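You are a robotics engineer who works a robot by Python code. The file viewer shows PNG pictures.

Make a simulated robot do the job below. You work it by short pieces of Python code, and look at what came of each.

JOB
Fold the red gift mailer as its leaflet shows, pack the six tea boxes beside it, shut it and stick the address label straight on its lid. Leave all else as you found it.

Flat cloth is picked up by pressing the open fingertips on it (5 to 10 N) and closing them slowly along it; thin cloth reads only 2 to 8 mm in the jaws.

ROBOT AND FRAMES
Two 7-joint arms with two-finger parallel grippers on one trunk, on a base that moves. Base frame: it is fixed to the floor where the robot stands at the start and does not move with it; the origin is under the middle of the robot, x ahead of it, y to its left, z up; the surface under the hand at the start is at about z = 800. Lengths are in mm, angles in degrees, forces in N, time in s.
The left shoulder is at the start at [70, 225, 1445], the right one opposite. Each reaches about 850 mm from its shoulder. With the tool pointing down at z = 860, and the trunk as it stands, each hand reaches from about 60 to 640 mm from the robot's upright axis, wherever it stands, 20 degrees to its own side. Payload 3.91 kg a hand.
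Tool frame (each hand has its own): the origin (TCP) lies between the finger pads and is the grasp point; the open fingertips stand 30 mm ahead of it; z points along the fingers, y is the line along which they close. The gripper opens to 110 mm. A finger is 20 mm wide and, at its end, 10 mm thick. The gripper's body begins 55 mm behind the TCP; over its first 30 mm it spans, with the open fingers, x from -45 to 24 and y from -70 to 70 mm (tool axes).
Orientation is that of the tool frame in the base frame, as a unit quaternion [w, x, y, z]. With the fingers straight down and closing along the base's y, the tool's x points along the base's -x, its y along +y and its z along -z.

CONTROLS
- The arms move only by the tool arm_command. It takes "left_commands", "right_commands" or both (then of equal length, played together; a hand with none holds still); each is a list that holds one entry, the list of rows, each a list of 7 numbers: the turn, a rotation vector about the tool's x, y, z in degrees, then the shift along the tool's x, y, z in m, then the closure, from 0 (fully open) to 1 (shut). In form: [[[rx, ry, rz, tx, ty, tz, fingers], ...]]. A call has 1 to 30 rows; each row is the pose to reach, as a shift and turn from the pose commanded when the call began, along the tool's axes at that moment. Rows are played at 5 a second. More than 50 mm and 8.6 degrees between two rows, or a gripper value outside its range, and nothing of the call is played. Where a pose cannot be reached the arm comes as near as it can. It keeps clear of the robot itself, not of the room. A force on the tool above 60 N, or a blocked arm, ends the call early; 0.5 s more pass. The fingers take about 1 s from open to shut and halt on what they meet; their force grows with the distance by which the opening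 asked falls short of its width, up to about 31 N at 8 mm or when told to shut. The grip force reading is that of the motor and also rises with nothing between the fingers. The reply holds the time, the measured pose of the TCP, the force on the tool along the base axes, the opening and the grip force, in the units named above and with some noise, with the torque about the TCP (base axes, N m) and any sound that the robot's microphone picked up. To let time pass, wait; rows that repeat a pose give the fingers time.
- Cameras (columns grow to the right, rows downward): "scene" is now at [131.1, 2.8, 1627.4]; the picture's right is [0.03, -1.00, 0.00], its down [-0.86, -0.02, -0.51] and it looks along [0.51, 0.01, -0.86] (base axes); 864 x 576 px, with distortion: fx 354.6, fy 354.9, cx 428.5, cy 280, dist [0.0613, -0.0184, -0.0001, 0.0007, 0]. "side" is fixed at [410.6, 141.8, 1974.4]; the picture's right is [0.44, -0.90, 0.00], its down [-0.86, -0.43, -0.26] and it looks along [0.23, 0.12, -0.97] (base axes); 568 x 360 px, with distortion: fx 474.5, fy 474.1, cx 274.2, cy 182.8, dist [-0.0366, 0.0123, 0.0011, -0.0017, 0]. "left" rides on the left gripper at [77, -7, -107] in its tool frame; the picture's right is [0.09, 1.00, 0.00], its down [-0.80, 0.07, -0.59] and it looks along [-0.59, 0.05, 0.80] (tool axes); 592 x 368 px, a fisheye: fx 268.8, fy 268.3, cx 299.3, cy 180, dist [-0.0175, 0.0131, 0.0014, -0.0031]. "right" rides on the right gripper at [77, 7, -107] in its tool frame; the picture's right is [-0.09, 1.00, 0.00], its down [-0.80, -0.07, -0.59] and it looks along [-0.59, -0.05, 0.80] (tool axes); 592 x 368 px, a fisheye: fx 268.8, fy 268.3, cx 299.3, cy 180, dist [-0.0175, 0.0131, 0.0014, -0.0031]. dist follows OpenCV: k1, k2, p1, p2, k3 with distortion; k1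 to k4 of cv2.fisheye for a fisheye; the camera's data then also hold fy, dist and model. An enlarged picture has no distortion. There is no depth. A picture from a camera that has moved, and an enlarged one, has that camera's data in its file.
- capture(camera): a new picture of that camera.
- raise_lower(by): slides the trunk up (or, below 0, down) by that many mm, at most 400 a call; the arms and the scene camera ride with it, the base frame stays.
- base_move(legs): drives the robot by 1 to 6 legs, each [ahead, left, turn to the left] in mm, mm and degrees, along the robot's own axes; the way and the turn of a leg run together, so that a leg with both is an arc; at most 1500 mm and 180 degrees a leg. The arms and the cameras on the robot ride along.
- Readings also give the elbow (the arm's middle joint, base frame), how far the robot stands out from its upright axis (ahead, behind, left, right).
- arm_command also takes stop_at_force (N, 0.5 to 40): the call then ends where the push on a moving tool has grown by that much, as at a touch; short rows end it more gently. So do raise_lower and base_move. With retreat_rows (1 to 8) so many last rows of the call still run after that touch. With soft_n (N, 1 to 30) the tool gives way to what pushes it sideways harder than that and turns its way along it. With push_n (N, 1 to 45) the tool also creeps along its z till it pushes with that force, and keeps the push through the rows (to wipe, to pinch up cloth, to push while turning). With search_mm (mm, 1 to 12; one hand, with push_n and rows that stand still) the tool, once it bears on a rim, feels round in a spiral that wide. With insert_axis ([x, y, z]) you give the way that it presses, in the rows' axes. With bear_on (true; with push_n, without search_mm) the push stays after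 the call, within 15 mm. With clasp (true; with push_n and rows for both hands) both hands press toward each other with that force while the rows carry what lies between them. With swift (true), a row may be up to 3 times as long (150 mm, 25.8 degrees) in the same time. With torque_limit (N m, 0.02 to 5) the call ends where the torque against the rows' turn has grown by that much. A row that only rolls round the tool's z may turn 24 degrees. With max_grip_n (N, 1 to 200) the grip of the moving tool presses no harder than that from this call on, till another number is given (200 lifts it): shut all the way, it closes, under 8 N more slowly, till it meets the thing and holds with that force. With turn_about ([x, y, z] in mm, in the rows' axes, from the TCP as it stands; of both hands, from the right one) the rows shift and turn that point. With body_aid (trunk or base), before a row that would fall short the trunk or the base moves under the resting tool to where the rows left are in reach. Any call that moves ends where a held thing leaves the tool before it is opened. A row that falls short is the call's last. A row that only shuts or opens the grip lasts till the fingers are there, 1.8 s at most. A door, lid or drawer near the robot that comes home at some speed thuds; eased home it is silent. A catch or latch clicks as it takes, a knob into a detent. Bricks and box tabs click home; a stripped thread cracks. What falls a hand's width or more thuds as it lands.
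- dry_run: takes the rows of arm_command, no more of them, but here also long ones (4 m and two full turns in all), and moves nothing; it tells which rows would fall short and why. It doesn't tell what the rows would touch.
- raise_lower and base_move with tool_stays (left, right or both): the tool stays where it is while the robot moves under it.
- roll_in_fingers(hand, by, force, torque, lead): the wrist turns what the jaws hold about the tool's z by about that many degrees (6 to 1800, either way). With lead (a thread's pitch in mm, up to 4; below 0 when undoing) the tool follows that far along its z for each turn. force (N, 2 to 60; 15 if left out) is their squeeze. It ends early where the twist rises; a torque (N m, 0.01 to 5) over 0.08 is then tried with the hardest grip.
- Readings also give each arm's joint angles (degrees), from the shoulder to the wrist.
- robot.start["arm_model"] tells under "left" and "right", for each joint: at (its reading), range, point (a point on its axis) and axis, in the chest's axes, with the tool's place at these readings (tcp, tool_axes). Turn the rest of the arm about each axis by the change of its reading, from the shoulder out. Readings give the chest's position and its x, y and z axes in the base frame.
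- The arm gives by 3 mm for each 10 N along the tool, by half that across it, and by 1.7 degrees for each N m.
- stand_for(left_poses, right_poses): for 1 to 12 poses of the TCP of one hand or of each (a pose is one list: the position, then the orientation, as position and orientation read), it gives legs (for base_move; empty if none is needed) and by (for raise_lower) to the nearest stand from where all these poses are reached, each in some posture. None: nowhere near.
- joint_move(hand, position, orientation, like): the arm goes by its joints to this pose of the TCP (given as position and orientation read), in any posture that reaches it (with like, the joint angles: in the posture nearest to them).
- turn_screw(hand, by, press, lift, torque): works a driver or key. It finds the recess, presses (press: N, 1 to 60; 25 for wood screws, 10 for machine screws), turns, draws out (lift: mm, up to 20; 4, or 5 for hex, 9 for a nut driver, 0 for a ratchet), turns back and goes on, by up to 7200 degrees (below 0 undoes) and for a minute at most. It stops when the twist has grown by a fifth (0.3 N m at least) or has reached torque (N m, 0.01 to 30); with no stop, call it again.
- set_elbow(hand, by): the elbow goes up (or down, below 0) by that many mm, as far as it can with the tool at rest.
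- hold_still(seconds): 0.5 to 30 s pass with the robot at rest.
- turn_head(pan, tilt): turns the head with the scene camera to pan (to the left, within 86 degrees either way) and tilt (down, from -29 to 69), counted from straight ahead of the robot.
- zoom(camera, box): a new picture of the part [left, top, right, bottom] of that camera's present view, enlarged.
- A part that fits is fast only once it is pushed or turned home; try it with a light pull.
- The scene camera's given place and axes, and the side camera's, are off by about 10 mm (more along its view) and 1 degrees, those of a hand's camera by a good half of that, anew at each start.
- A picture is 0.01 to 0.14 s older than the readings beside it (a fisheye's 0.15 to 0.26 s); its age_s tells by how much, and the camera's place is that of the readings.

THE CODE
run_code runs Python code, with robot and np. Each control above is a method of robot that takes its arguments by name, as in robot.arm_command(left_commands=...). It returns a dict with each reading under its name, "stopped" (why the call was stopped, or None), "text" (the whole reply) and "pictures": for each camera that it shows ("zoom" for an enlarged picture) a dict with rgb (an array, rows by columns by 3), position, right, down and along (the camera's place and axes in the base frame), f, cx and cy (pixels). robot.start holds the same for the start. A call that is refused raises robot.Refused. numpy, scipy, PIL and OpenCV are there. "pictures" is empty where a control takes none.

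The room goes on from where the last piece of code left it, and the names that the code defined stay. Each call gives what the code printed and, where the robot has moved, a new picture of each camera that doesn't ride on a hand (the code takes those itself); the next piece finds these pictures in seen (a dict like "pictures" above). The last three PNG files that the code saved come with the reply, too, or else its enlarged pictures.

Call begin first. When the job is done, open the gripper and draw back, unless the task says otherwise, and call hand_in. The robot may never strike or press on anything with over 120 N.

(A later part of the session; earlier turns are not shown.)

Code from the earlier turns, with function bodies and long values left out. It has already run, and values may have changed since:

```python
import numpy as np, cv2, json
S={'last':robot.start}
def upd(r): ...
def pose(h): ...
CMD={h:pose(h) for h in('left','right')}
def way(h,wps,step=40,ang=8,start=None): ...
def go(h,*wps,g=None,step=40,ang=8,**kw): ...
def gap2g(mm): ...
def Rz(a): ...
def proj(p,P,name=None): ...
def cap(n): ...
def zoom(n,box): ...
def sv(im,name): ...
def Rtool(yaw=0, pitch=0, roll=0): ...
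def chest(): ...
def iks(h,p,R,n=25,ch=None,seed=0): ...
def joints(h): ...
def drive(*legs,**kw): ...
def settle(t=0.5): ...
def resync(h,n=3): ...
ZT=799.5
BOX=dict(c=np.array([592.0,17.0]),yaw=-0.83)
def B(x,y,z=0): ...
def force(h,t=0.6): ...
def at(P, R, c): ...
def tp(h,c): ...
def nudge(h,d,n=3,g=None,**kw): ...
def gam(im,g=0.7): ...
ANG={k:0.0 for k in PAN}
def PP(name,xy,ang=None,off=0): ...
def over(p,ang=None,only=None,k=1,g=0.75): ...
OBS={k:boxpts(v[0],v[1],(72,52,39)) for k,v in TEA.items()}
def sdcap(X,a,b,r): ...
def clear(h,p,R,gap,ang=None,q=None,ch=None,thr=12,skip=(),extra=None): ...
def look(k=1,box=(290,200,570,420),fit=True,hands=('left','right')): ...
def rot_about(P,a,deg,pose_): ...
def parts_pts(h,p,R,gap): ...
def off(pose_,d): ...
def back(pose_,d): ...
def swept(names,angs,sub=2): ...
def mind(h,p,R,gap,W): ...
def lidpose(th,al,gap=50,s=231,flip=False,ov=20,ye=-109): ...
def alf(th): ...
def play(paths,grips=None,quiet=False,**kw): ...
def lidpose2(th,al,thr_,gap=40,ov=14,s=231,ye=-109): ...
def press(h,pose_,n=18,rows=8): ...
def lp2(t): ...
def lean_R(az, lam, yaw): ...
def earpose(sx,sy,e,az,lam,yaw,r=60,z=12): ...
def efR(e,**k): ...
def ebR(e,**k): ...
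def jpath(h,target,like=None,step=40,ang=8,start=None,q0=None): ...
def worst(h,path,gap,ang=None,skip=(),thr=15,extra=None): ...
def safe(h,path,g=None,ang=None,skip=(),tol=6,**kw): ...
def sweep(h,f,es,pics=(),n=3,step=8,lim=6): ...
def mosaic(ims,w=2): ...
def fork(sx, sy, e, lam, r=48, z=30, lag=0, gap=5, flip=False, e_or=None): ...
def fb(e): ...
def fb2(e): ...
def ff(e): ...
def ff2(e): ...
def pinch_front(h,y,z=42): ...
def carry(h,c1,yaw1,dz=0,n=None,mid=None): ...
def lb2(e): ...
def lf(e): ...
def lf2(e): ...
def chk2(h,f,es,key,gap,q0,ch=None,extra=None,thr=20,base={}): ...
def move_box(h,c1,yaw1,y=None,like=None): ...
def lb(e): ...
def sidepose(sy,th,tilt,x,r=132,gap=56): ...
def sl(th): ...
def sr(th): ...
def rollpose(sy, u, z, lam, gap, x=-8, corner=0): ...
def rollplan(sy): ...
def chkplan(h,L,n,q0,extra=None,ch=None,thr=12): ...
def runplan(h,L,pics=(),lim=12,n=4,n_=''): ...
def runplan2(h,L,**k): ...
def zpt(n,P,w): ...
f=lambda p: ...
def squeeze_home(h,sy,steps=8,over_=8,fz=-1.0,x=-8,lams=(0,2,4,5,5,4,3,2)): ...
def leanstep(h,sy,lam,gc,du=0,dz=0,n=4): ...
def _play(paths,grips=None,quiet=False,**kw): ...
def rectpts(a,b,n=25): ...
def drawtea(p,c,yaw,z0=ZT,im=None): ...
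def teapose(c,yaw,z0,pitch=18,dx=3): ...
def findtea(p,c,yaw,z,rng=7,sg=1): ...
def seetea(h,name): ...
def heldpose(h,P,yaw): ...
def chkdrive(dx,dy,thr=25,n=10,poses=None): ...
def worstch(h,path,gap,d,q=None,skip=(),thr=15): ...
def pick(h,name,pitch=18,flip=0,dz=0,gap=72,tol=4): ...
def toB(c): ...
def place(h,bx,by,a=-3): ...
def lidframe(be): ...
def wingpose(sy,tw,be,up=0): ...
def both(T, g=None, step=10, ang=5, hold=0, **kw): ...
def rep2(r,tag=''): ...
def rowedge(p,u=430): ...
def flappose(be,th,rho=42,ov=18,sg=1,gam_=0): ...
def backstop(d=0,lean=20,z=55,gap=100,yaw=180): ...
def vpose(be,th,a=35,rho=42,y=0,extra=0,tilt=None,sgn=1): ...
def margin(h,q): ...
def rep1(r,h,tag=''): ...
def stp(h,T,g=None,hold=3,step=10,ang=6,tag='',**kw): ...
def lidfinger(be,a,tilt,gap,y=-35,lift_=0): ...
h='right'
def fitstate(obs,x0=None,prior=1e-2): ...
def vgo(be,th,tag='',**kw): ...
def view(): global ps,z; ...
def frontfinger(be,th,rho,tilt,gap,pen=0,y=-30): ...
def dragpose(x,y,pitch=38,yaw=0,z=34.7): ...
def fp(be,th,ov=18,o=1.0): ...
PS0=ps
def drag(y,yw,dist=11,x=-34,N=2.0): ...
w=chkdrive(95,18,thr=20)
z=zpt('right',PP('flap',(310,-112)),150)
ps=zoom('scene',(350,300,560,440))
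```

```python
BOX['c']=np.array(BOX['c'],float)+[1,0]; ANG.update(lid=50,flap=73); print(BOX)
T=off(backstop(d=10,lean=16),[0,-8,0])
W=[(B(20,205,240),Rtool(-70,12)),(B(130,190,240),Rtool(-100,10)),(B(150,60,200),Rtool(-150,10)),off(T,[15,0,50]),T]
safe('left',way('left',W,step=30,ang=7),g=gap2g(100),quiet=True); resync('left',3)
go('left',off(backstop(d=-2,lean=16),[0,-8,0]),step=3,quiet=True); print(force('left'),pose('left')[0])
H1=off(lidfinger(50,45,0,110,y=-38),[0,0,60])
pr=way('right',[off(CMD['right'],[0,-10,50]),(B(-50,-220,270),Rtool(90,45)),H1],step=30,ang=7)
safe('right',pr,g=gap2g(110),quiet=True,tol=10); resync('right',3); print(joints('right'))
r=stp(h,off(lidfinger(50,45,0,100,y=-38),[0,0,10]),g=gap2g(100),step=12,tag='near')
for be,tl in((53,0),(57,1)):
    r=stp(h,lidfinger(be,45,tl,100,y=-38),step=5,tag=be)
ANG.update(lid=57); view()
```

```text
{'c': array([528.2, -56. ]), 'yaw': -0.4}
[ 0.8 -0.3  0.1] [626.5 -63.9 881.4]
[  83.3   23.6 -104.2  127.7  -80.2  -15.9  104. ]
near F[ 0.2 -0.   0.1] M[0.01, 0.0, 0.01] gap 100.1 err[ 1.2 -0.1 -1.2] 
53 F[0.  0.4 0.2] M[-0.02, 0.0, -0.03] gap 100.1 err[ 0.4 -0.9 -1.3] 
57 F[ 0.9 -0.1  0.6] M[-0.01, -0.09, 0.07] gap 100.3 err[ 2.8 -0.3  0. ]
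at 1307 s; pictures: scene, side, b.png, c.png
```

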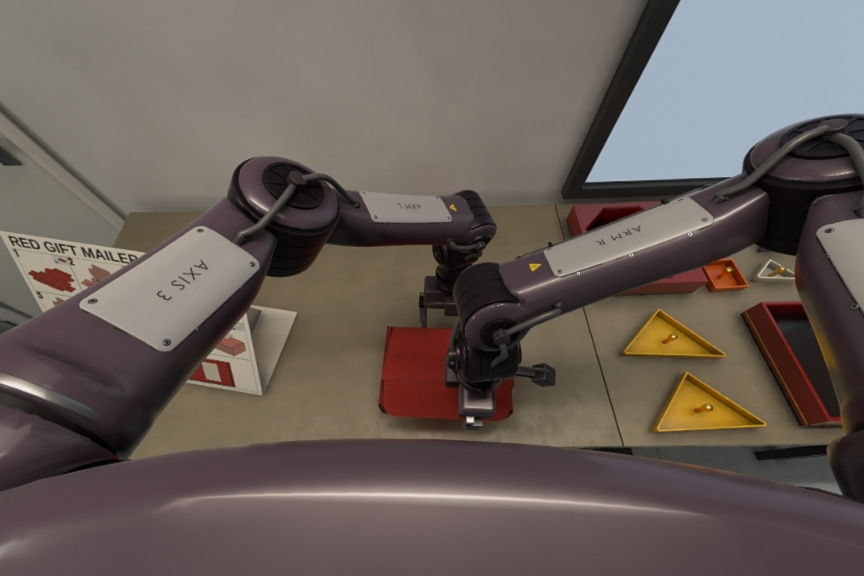

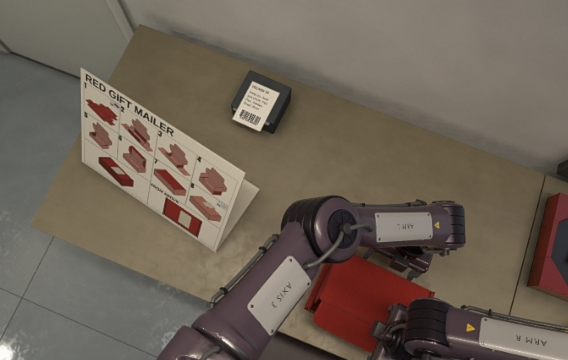

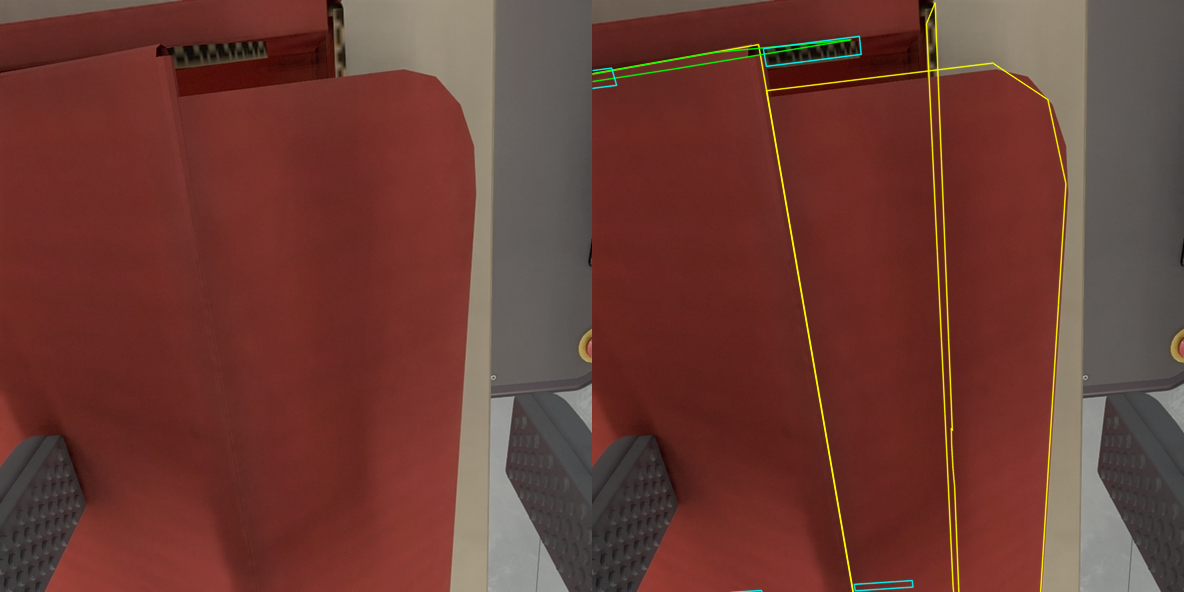

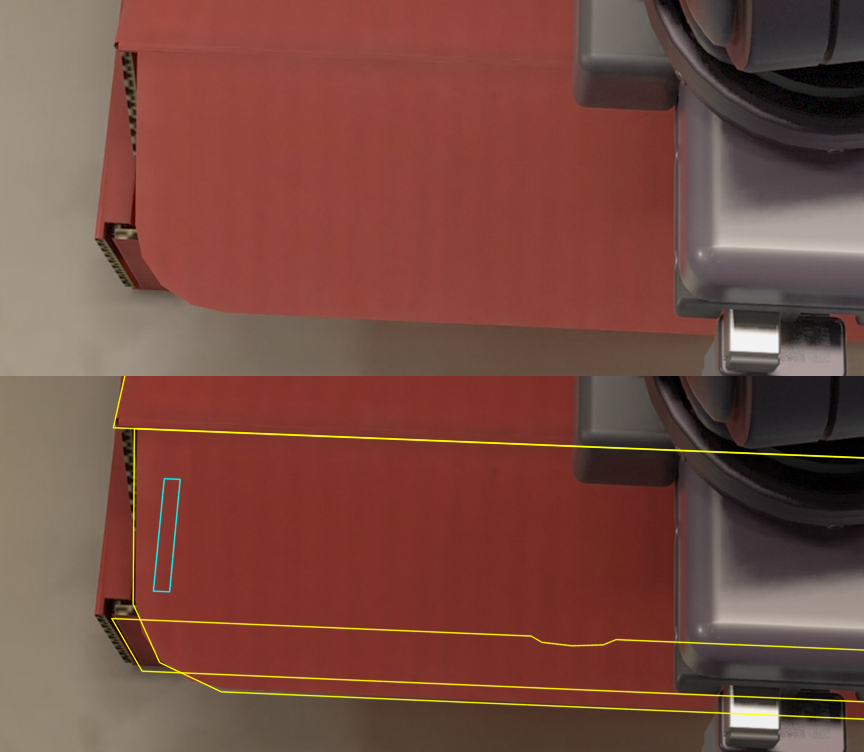

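```python
BOX['c']=np.array(BOX['c'],float)+[3,0]
T,g=vpose(57,73,a=45,rho=35,y=-38,extra=10); r=stp(h,T,g=gap2g(g),step=5,hold=5,tag=('pre',round(g,1)))
for be,th in((57,82),(58,93),(59,103)):
    r=vgo(be,th)
ANG.update(lid=59.5,flap=104); view()
```

```text
('pre', np.float64(76.2)) F[ 0.2 -0.1 -0. ] M[0.02, 0.0, -0.03] gap 76.3 err[ 2.1 -1.  -2.6] 
(57, 82, np.float64(62.6)) F[-1.9 -0.4  0.8] M[0.01, 0.11, -0.02] gap 61.4 err[ 0.6 -1.  -1.7] 
    left [0.62, -0.25, -0.28] gf 1.2
(58, 93, np.float64(57.6)) F[-2.7 -0.3  1.8] M[-0.02, 0.16, 0.03] gap 56.8 err[-1.1 -0.4 -0.7] 
    left [1.3, 0.29, 0.07] gf 1.5
(59, 103, np.float64(52.6)) F[-3.2 -1.   1.7] M[-0.02, 0.14, 0.02] gap 51.0 err[-0.6 -0.5 -1.7] 
    left [2.23, -0.02, -0.01] gf 1.3
at 1314 s; pictures: scene, side, b.png, c.png
```

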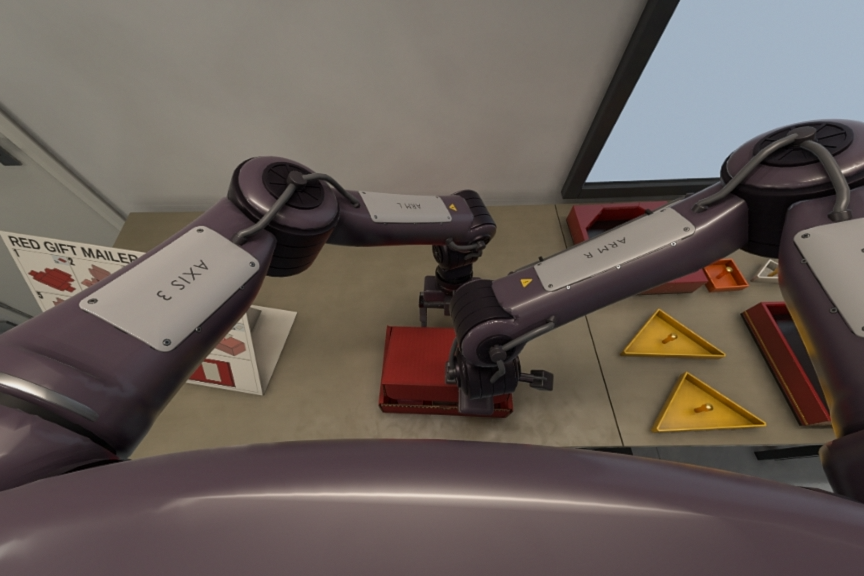

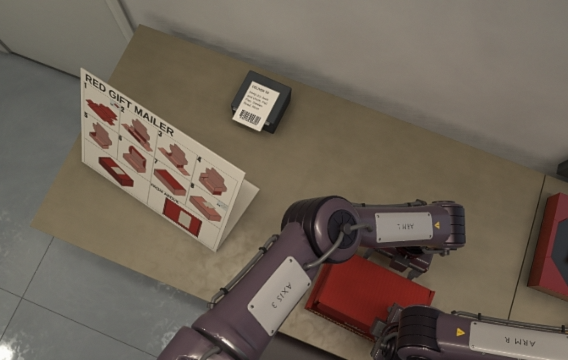

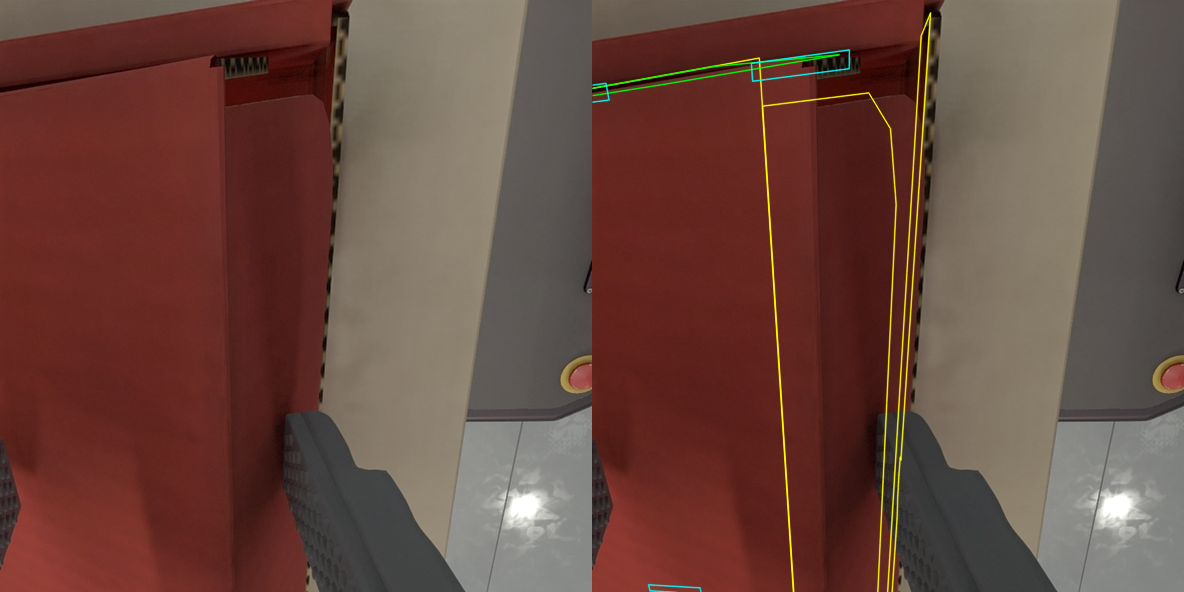

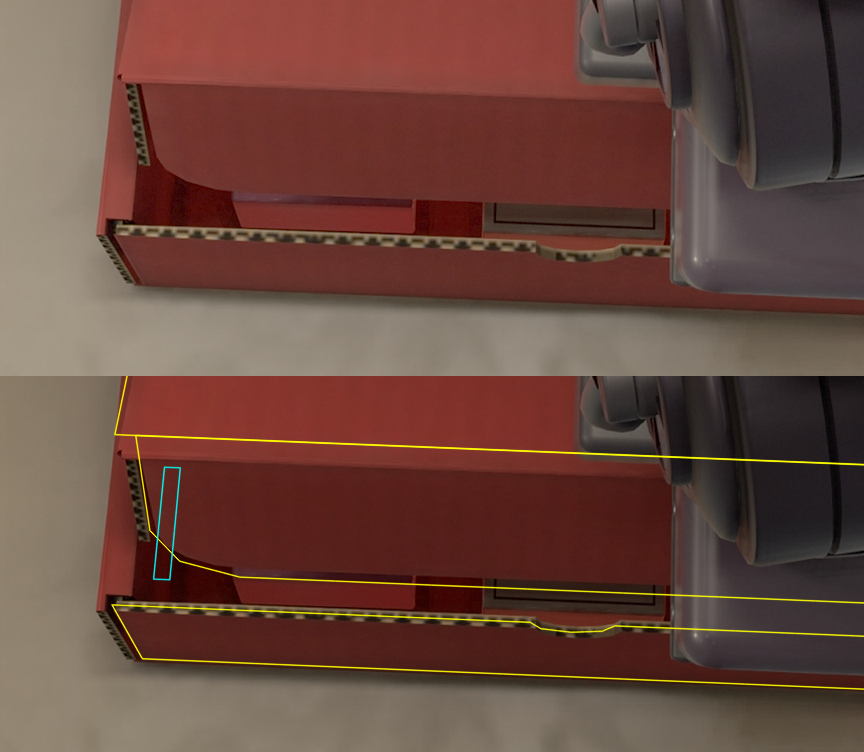

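```python
settle(); print(S['last']['right_finger_gap'],S['last']['right_ft_force']); view()
```

```text
51.0 [-3.9, -0.5, 1.1]
at 1315 s; pictures: scene, side, b.png, c.png
```

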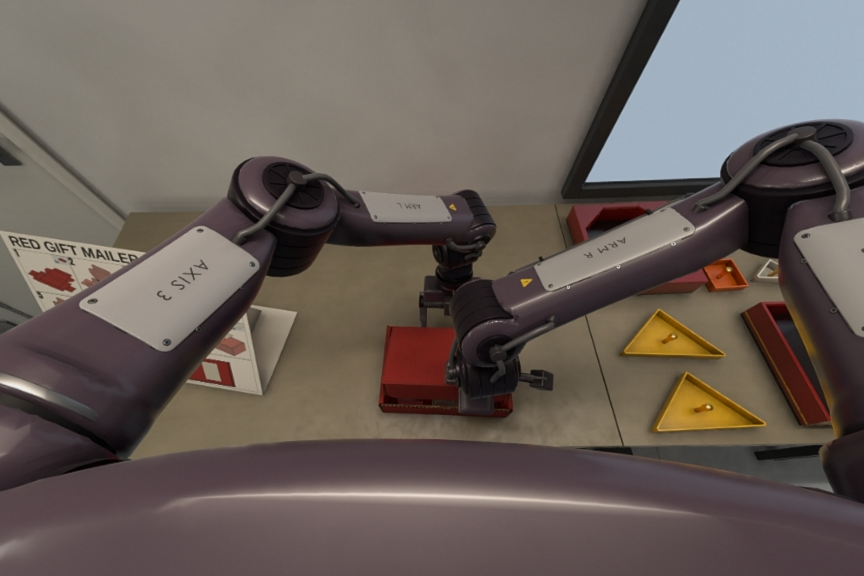

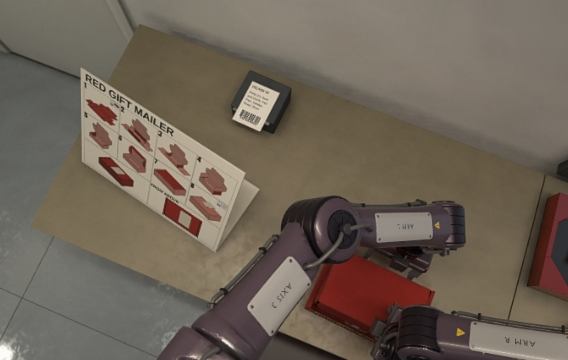

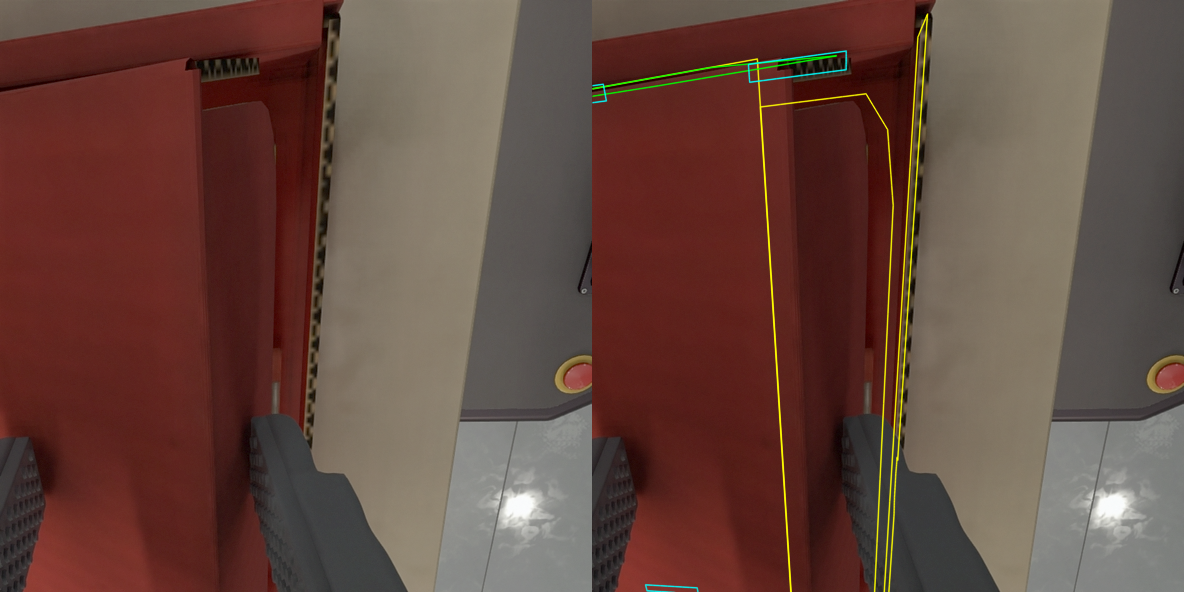

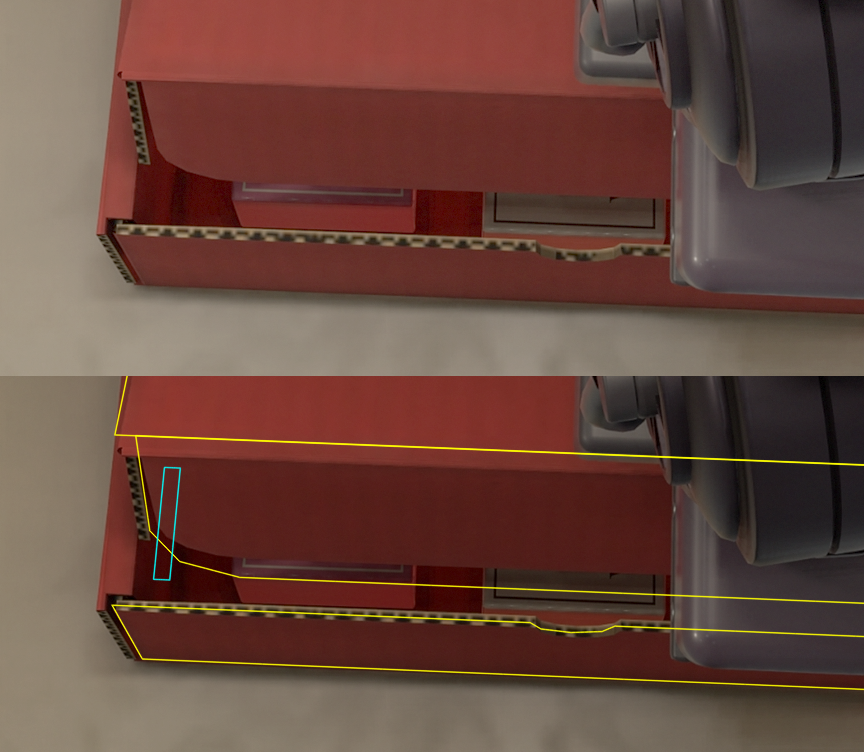

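```python
for be in(63,67,70):
    T,g=vpose(be,103,a=45,rho=35,y=-38); r=stp(h,off(T,[0.3,0,-0.5]),step=4,ang=2.5,tag=be)
    assert np.linalg.norm(r[h+'_mean force'])<9
tl=np.degrees(np.arcsin(T[1][0,2]))
r=stp(h,lidfinger(71,45,tl-3,62,y=-38),g=gap2g(62),step=3,hold=6,tag='open1')
BOX['c']=np.array(BOX['c'],float)+[-2.5,0]
r=stp(h,lidfinger(72.5,45,tl-9,80,y=-38),g=gap2g(80),step=3,hold=6,tag='open2')
for be,t in((75,12),(77,10),(79,9),(81,8),(83,7),(85,6),(86.5,5),(88,5)):
    r=stp(h,lidfinger(be,45,t,80,y=-38),step=3,tag=be)
    if r['stopped'] or r[h+'_mean force'][2]>8: break
p,R=pose(h); tip=p+R@[0,-40,30]; print('tip',toB(tip[:2]),tip[2]-ZT)
ANG.update(lid=be,flap=91); view()
```

```text
63 F[-3.  -0.3  1.9] M[-0.02, 0.19, 0.01] gap 51.2 err[ 0.8  0.5 -1.6] 
67 F[-2.9  0.3  1.6] M[0.04, 0.16, -0.03] gap 51.4 err[-0.3 -1.7 -1.2] 
70 F[-3.3 -0.2  1.8] M[-0.01, 0.1, 0.02] gap 51.4 err[ 1.6 -1.  -0.2] 
open1 F[ 1.4 -0.3  1.9] M[0.02, -0.08, -0.01] gap 62.5 err[ 0.3 -1.4 -1.8] 
open2 F[ 0.3 -0.5  2.1] M[-0.03, -0.14, -0.03] gap 80.9 err[ 2.2 -0.5 -0.7] 
75 F[0.9 0.6 2.1] M[0.03, -0.12, 0.02] gap 80.9 err[ 2.9  0.4 -0.9] 
77 F[ 1.2 -0.6  1.3] M[0.02, -0.06, 0.03] gap 80.8 err[ 1.4 -1.4 -0.5] 
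79 F[0.8 0.6 2. ] M[-0.03, -0.14, 0.02] gap 80.8 err[ 1.  -2.1 -0.9] 
81 F[ 0.7 -0.8  1.6] M[-0.02, -0.1, -0.05] gap 80.9 err[ 1.5  0.1 -2.2] 
83 F[1.  1.  2.8] M[0.01, -0.13, 0.02] gap 80.7 err[ 1.3 -0.7 -0.7] 
85 F[ 1.4 -0.8  2.8] M[-0.01, -0.14, -0.05] gap 80.7 err[ 2.1  0.5 -1.4] 
86.5 F[ 0.3 -1.   2. ] M[-0.03, -0.05, -0.08] gap 80.4 err[-0.8 -0.8 -1.1] 
88 F[-0.1  0.5  2.8] M[0.0, -0.09, 0.01] gap 80.3 err[ 1.2  0.9 -0.8] 
tip [-29.7 -37.5] 76.96002359551687
at 1330 s; pictures: scene, side, b.png, c.png
```

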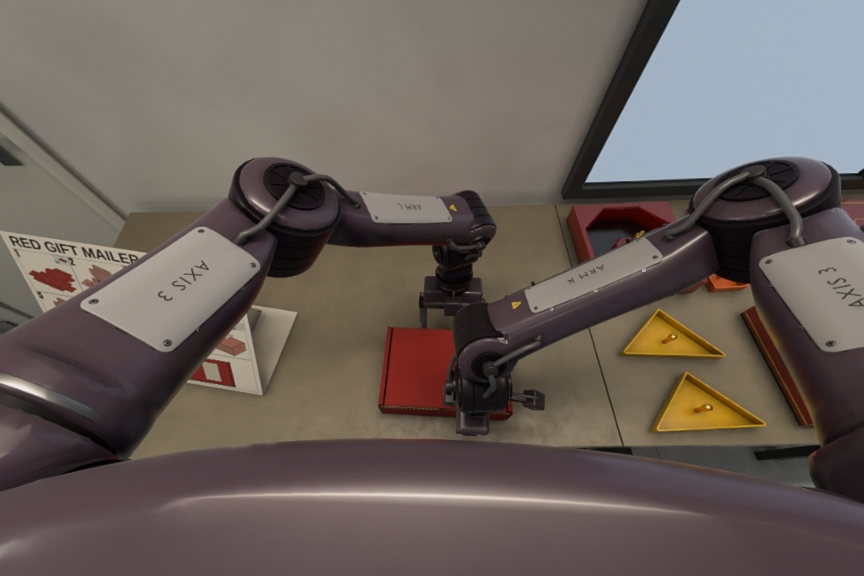

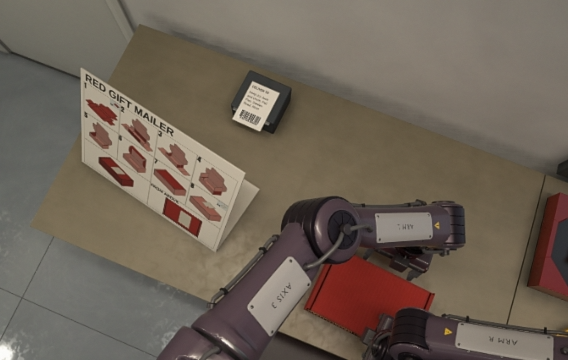

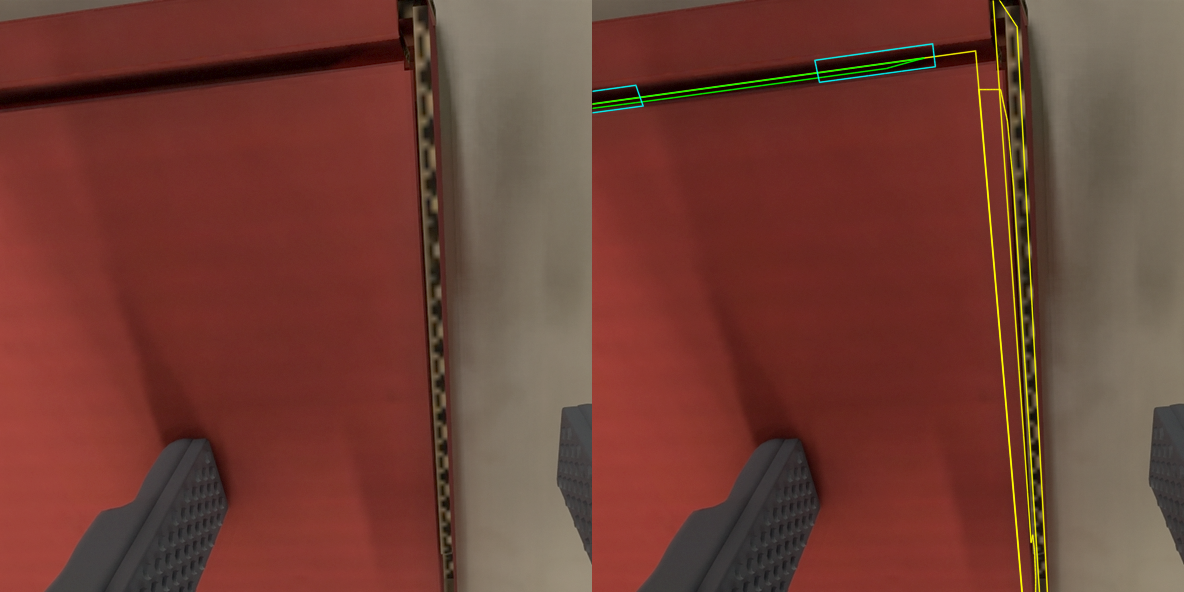

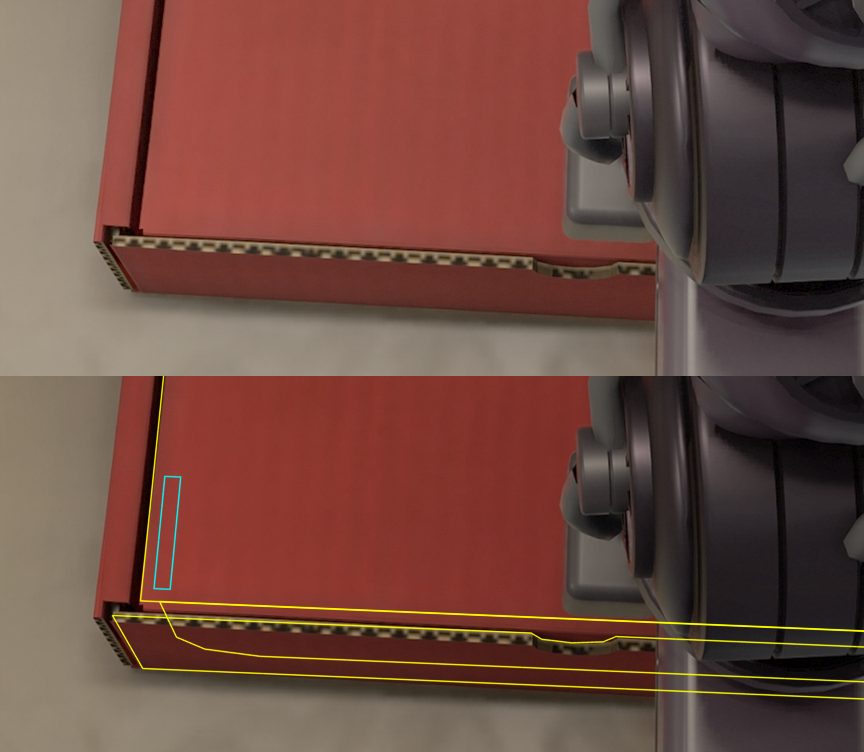

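```python
for i in range(9):
    F=nudge(h,[0,0,-1.0],n=3); p,R=pose(h); tip=p+R@[0,-40,30]; print(i,F,round(tip[2]-ZT,1))
    if F[2]>9: break
r=upd(robot.hold_still(seconds=25)); print(r['right_mean force'] if 'right_mean force' in r else r['text'][:600])
view()
```

```text
0 [-0.8  0.6  2.3] 77.0
1 [-0.1  1.5  2.3] 75.6
2 [0.4 0.  2.8] 73.4
3 [ 0.1 -0.8  3.5] 73.8
4 [0.9 0.6 4.4] 73.7
5 [ 1.1 -0.1  7.3] 73.6
6 [ 0.3 -0.5 10.4] 73.2
[0.46, -0.44, 9.48]
at 1360 s; pictures: scene, side, b.png, c.png
```

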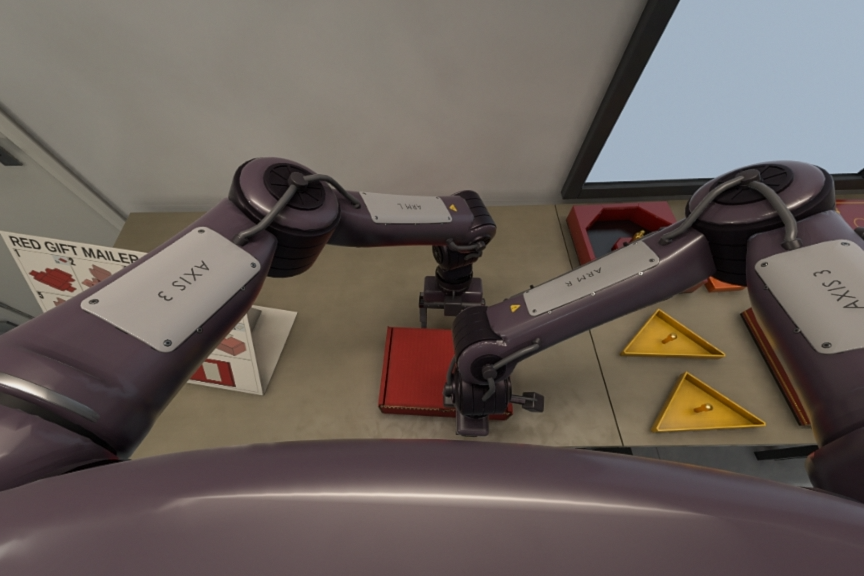

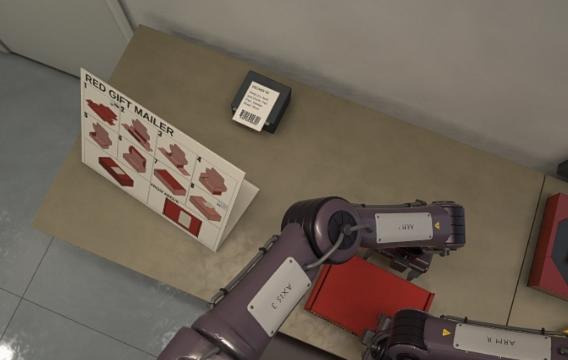

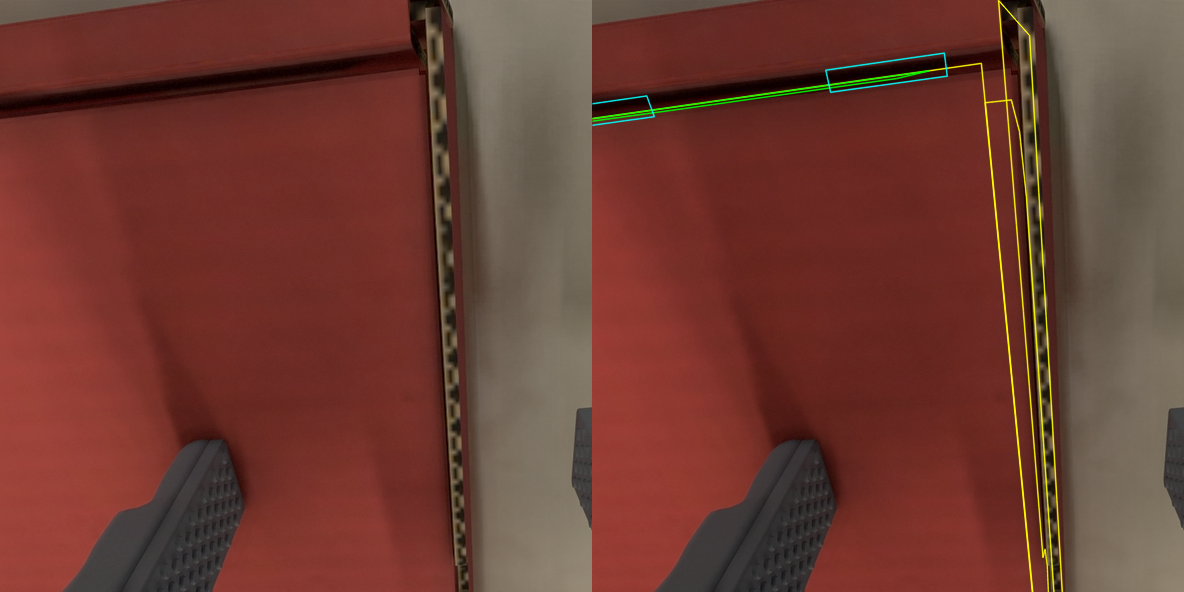

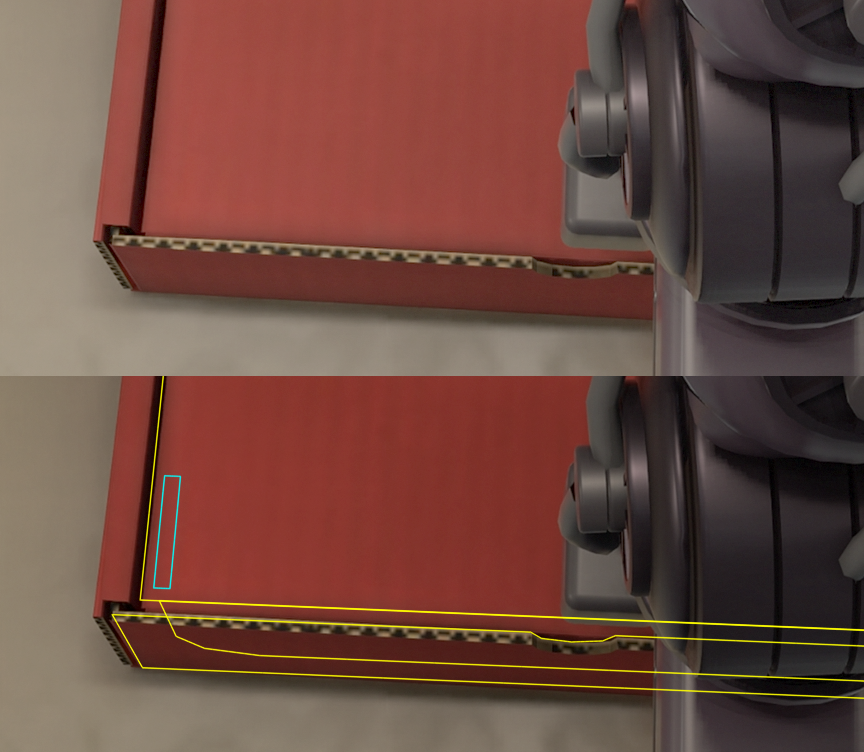

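```python
P0_=CMD[h]
go(h,off(CMD[h],[0,0,30]),step=6,quiet=True)
upd(robot.hold_still(seconds=15)); ANG.update(lid=90,flap=90); view()
go(h,off(P0_,[0,0,14]),step=8,quiet=True)
for i in range(14):
    F=nudge(h,[0,0,-1.0],n=3); p,R=pose(h); tip=p+R@[0,-40,30]; print(i,F,round(tip[2]-ZT,1))
    if F[2]>6: break
```

```text
0 [ 0.1  0.1 -0.4] 81.0
1 [-0.1 -0.3 -0.1] 81.1
2 [0.1 0.1 0.4] 80.8
3 [ 0.6  0.1 -0.5] 78.9
4 [ 0.1 -0.2  0.3] 76.2
5 [-0.2 -0.4 -0.1] 76.9
6 [ 0.  -0.1 -0.2] 75.3
7 [ 0.3 -0.6  0.1] 74.5
8 [ 0.3  0.2 -0.1] 73.3
9 [ 0.1 -0.7  0.6] 73.1
10 [0.3 0.6 1.3] 73.0
11 [-0.3 -0.4  4.1] 73.2
12 [-0.6 -0.1  6.7] 73.2
at 1387 s; pictures: scene, side, b.png, c.png
```

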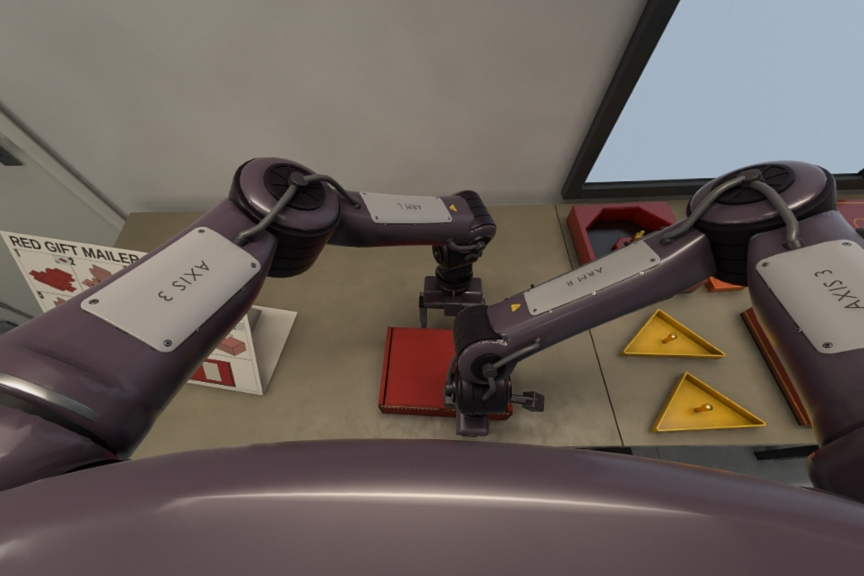

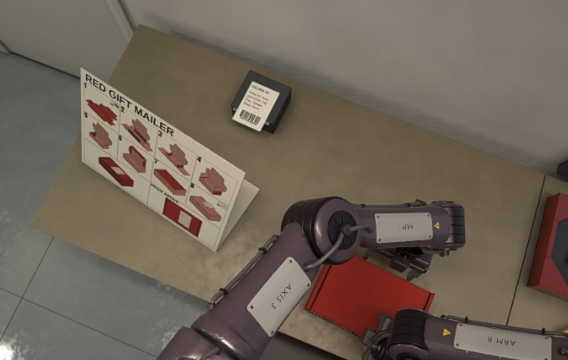

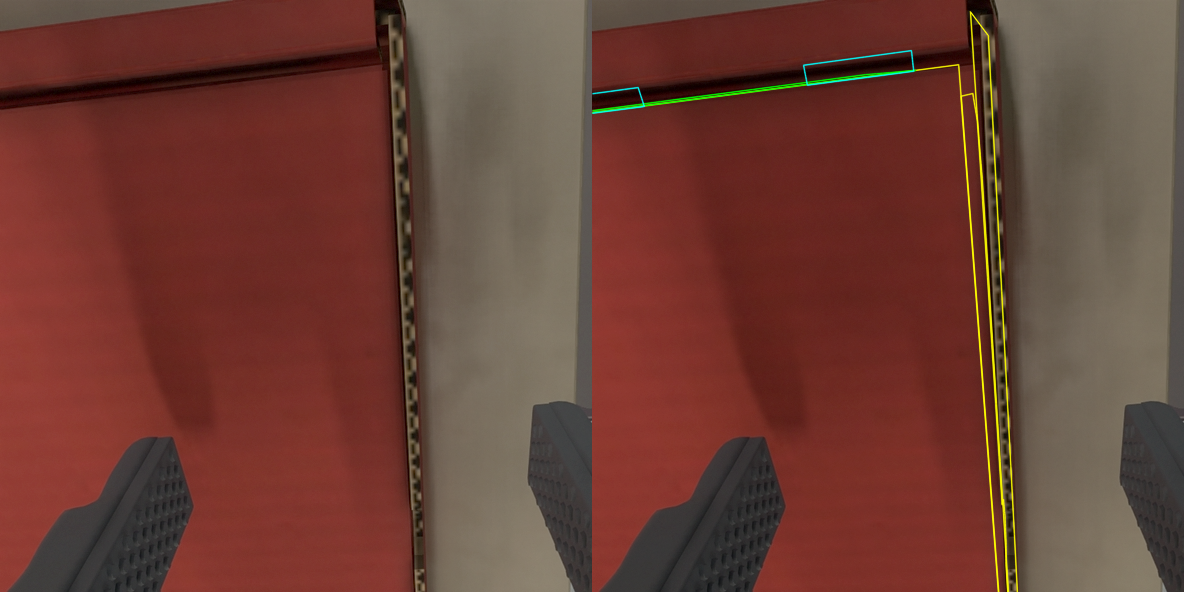

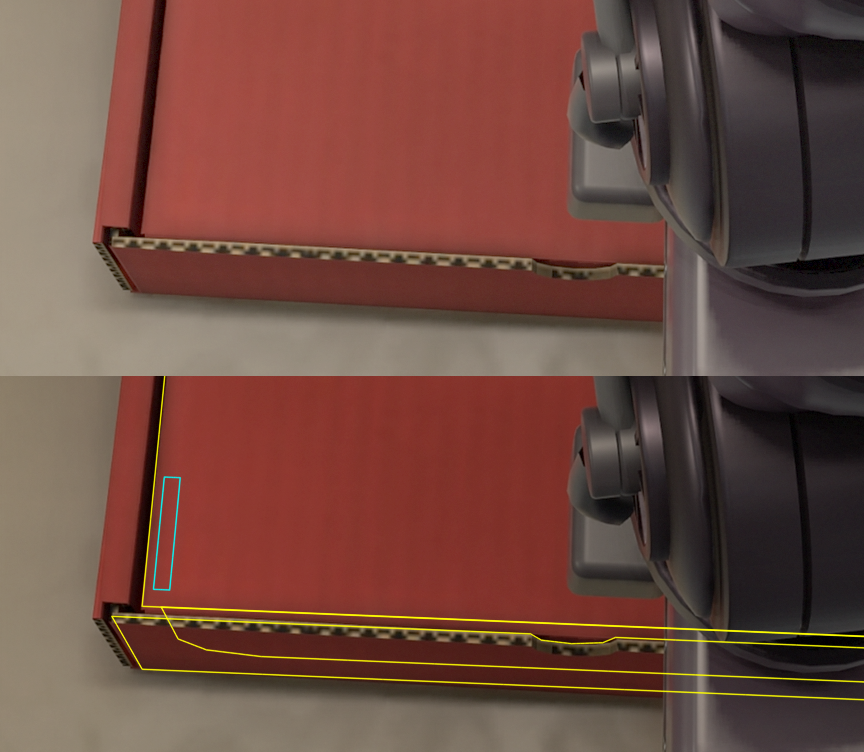

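```python
go(h,off(CMD[h],[0,0,25]),step=6,quiet=True)
safe('right',way('right',[off(CMD[h],[0,0,70]),(B(-40,-230,230),Rtool(60,15))],step=30,ang=7),g=gap2g(30),quiet=True)
W=[off(CMD['left'],[20,0,10]),off(CMD['left'],[30,10,70]),(B(150,60,210),Rtool(-150,10)),(B(120,190,240),Rtool(-100,10)),(B(-20,210,230),Rtool(-45,15))]
go('left',W[0],step=5,quiet=True)
safe('left',way('left',W[1:],step=30,ang=7),g=1.0,quiet=True,tol=8); settle()
ANG.update(lid=90,flap=90,wL=90,wR=90)
PSB=zoom('scene',(350,300,560,440)); sv(over(PSB,only=('lid','front','outL','outR')),'c.png'); sv(gam(PSB['rgb']),'a.png')
def Rlab(yaw,tilt=0,sg=1):
    # level tool, pointing along yaw; closing direction vertical; camera on the right (sg=1)
    zt=Rz(yaw)@np.array([np.cos(np.radians(tilt)),0,-np.sin(np.radians(tilt))]); xt=Rz(yaw)@np.array([0,-sg,0.]); return np.array([xt,np.cross(zt,xt),zt]).T
c0,A0=chest(); rob=np.array(S['last']['robot x, y, heading'][:2]); print(c0,rob)
Tp=at(np.array([796,362,873.]),Rlab(40),[0,0,30])
for X,Y,Z in((280,250,-100),(280,330,-100),(330,250,-50),(330,200,-100),(250,300,-200),(330,300,0)):
    ch=(c0+[X-rob[0],Y-rob[1],Z],A0)
    for mg,q,el in iks('right',*Tp,n=12,ch=ch)[:2]: print(X,Y,Z,round(mg),q.round(),el.round(),[a for a in clear('right',*Tp,20,None,q,ch,thr=40) if a[2] not in('disp','table')][:3])
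```

```text
[ 192.2  -37.2 1379.9] [189.7 -33. ]
280 250 -100 38 [ 11.  15. -62.  79.  21.  12. -68.] [414. -39. 993.] [(-2.3, 'wrist', 'leaflet'), (2.7, 'bump', 'leaflet'), (8.2, 'body', 'leaflet')]
280 250 -100 30 [  40.   17. -109.   73.   54.   -7.  -36.] [ 533.  -47. 1052.] [(-2.3, 'wrist', 'leaflet'), (2.7, 'bump', 'leaflet'), (8.2, 'body', 'leaflet')]
280 330 -100 50 [ 10.  27. -61.  86.  21.  14. -62.] [ 405.  -21. 1011.] [(-2.3, 'wrist', 'leaflet'), (2.7, 'bump', 'leaflet'), (8.2, 'body', 'leaflet')]
280 330 -100 42 [ -1.  19. -41.  87.   3.  16. -75.] [358.  13. 992.] [(-2.3, 'wrist', 'leaflet'), (2.7, 'bump', 'leaflet'), (8.2, 'body', 'leaflet')]
330 250 -50 37 [  8.  14. -68.  73.  29.  18. -66.] [ 447.  -34. 1038.] [(-2.3, 'wrist', 'leaflet'), (2.7, 'bump', 'leaflet'), (8.2, 'body', 'leaflet')]
330 250 -50 24 [ -9.   1. -33.  75.  -7.  22. -97.] [ 369.   26. 1031.] [(-2.3, 'wrist', 'leaflet'), (2.7, 'bump', 'leaflet'), (8.2, 'body', 'leaflet')]
330 200 -100 24 [  39.    9. -115.   72.   60.  -14.  -40.] [ 580.  -58. 1042.] [(-2.3, 'wrist', 'leaflet'), (2.7, 'bump', 'leaflet'), (8.2, 'body', 'leaflet')]
330 200 -100 20 [ -9.  -3. -38.  81.  -3.  14. -99.] [365.  -2. 982.] [(-2.3, 'wrist', 'leaflet'), (2.7, 'bump', 'leaflet'), (8.2, 'body', 'leaflet')]
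250 300 -200 39 [  50.   33. -104.   96.   45.  -13.  -38.] [ 515.  -75. 1006.] [(-2.3, 'wrist', 'leaflet'), (-1.1, 'fore', 'outL'), (-1.1, 'fore', 'spL')]
250 300 -200 31 [ -3.   8. -28.  99. -12.  -1. -84.] [318.  38. 881.] [(-6.3, 'fore', 'outL'), (-4.2, 'fore', 'spL'), (-3.1, 'fore', 'front')]
330 300 0 39 [ 12.  16. -77.  61.  39.  24. -52.] [ 465.    8. 1093.] [(-2.3, 'wrist', 'leaflet'), (2.7, 'bump', 'leaflet'), (8.2, 'body', 'leaflet')]
330 300 0 36 [  3.  13. -56.  65.  19.  30. -70.] [ 423.   18. 1085.] [(-2.3, 'wrist', 'leaflet'), (2.7, 'bump', 'leaflet'), (8.2, 'body', 'leaflet')]
at 1399 s; pictures: scene, side, c.png, a.png
```

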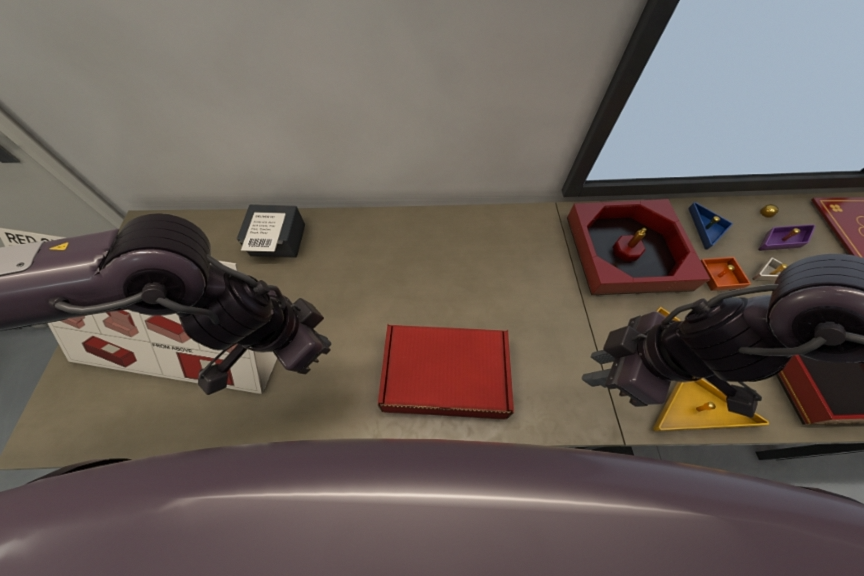

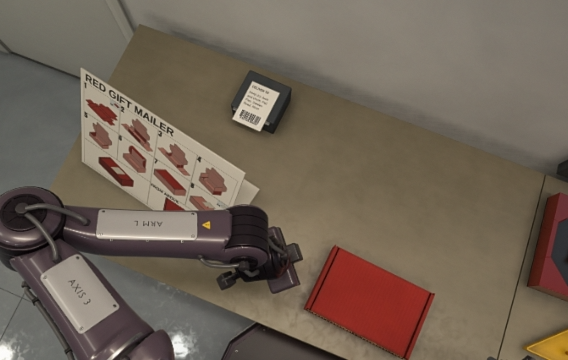

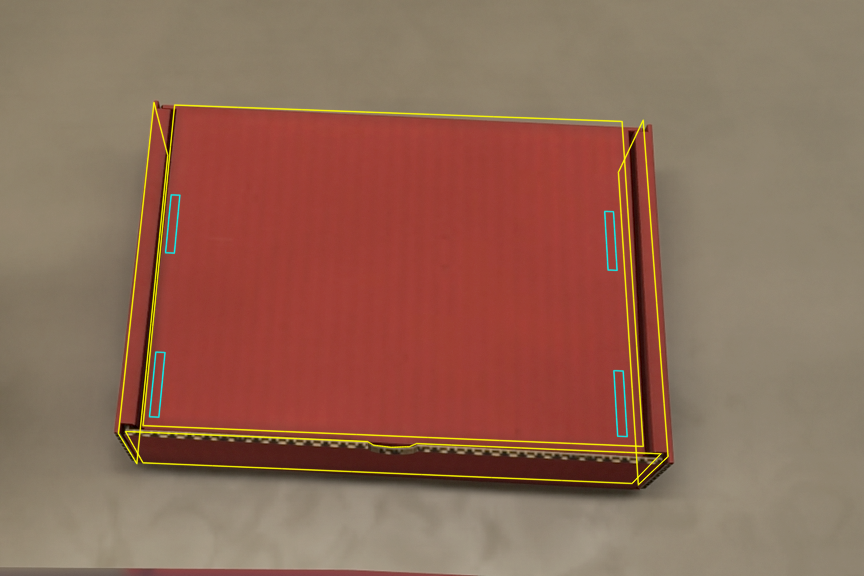

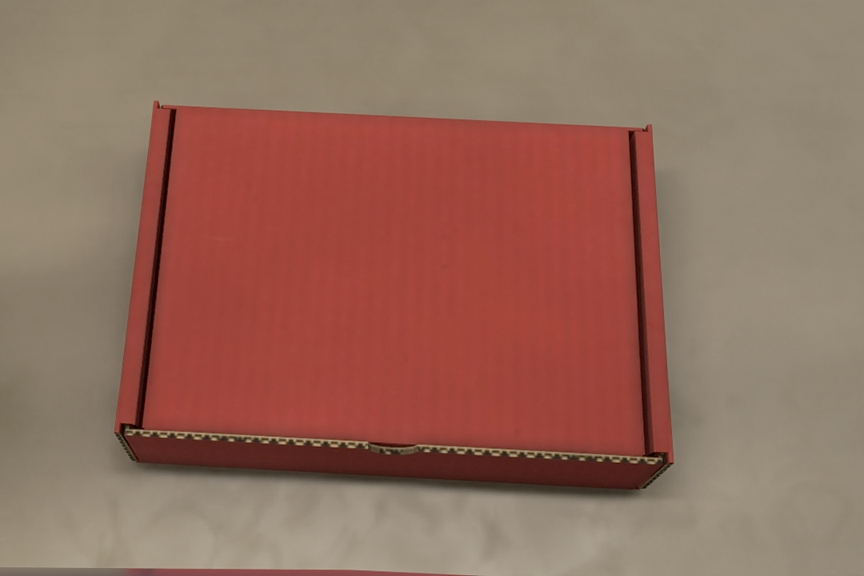

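```python
safe('left',way('left',[(np.array([740,170,930.]),Rtool(0,10))],step=30),quiet=True); resync('left',2); settle()
LA=cap('left'); im=cv2.resize(gam(LA['rgb']),None,fx=1.6,fy=1.6)
W_=OBS['leaflet']; uv=proj(LA,W_[W_[:,1]<345])*1.6
im2=im.copy()
for u,v in uv: cv2.circle(im2,(int(u),int(v)),1,(255,0,0),-1)
sv(im2,'a.png'); print(joints('left'),W_.shape)
LB=zoom('left',(400,0,592,260)); sv(gam(LB['rgb']),'b.png')
```

```text
[ 70.7  37.2 -96.1  76.9 -60.5 -17.  126.5] (4800, 3)
at 1403 s; pictures: scene, side, a.png, b.png
```

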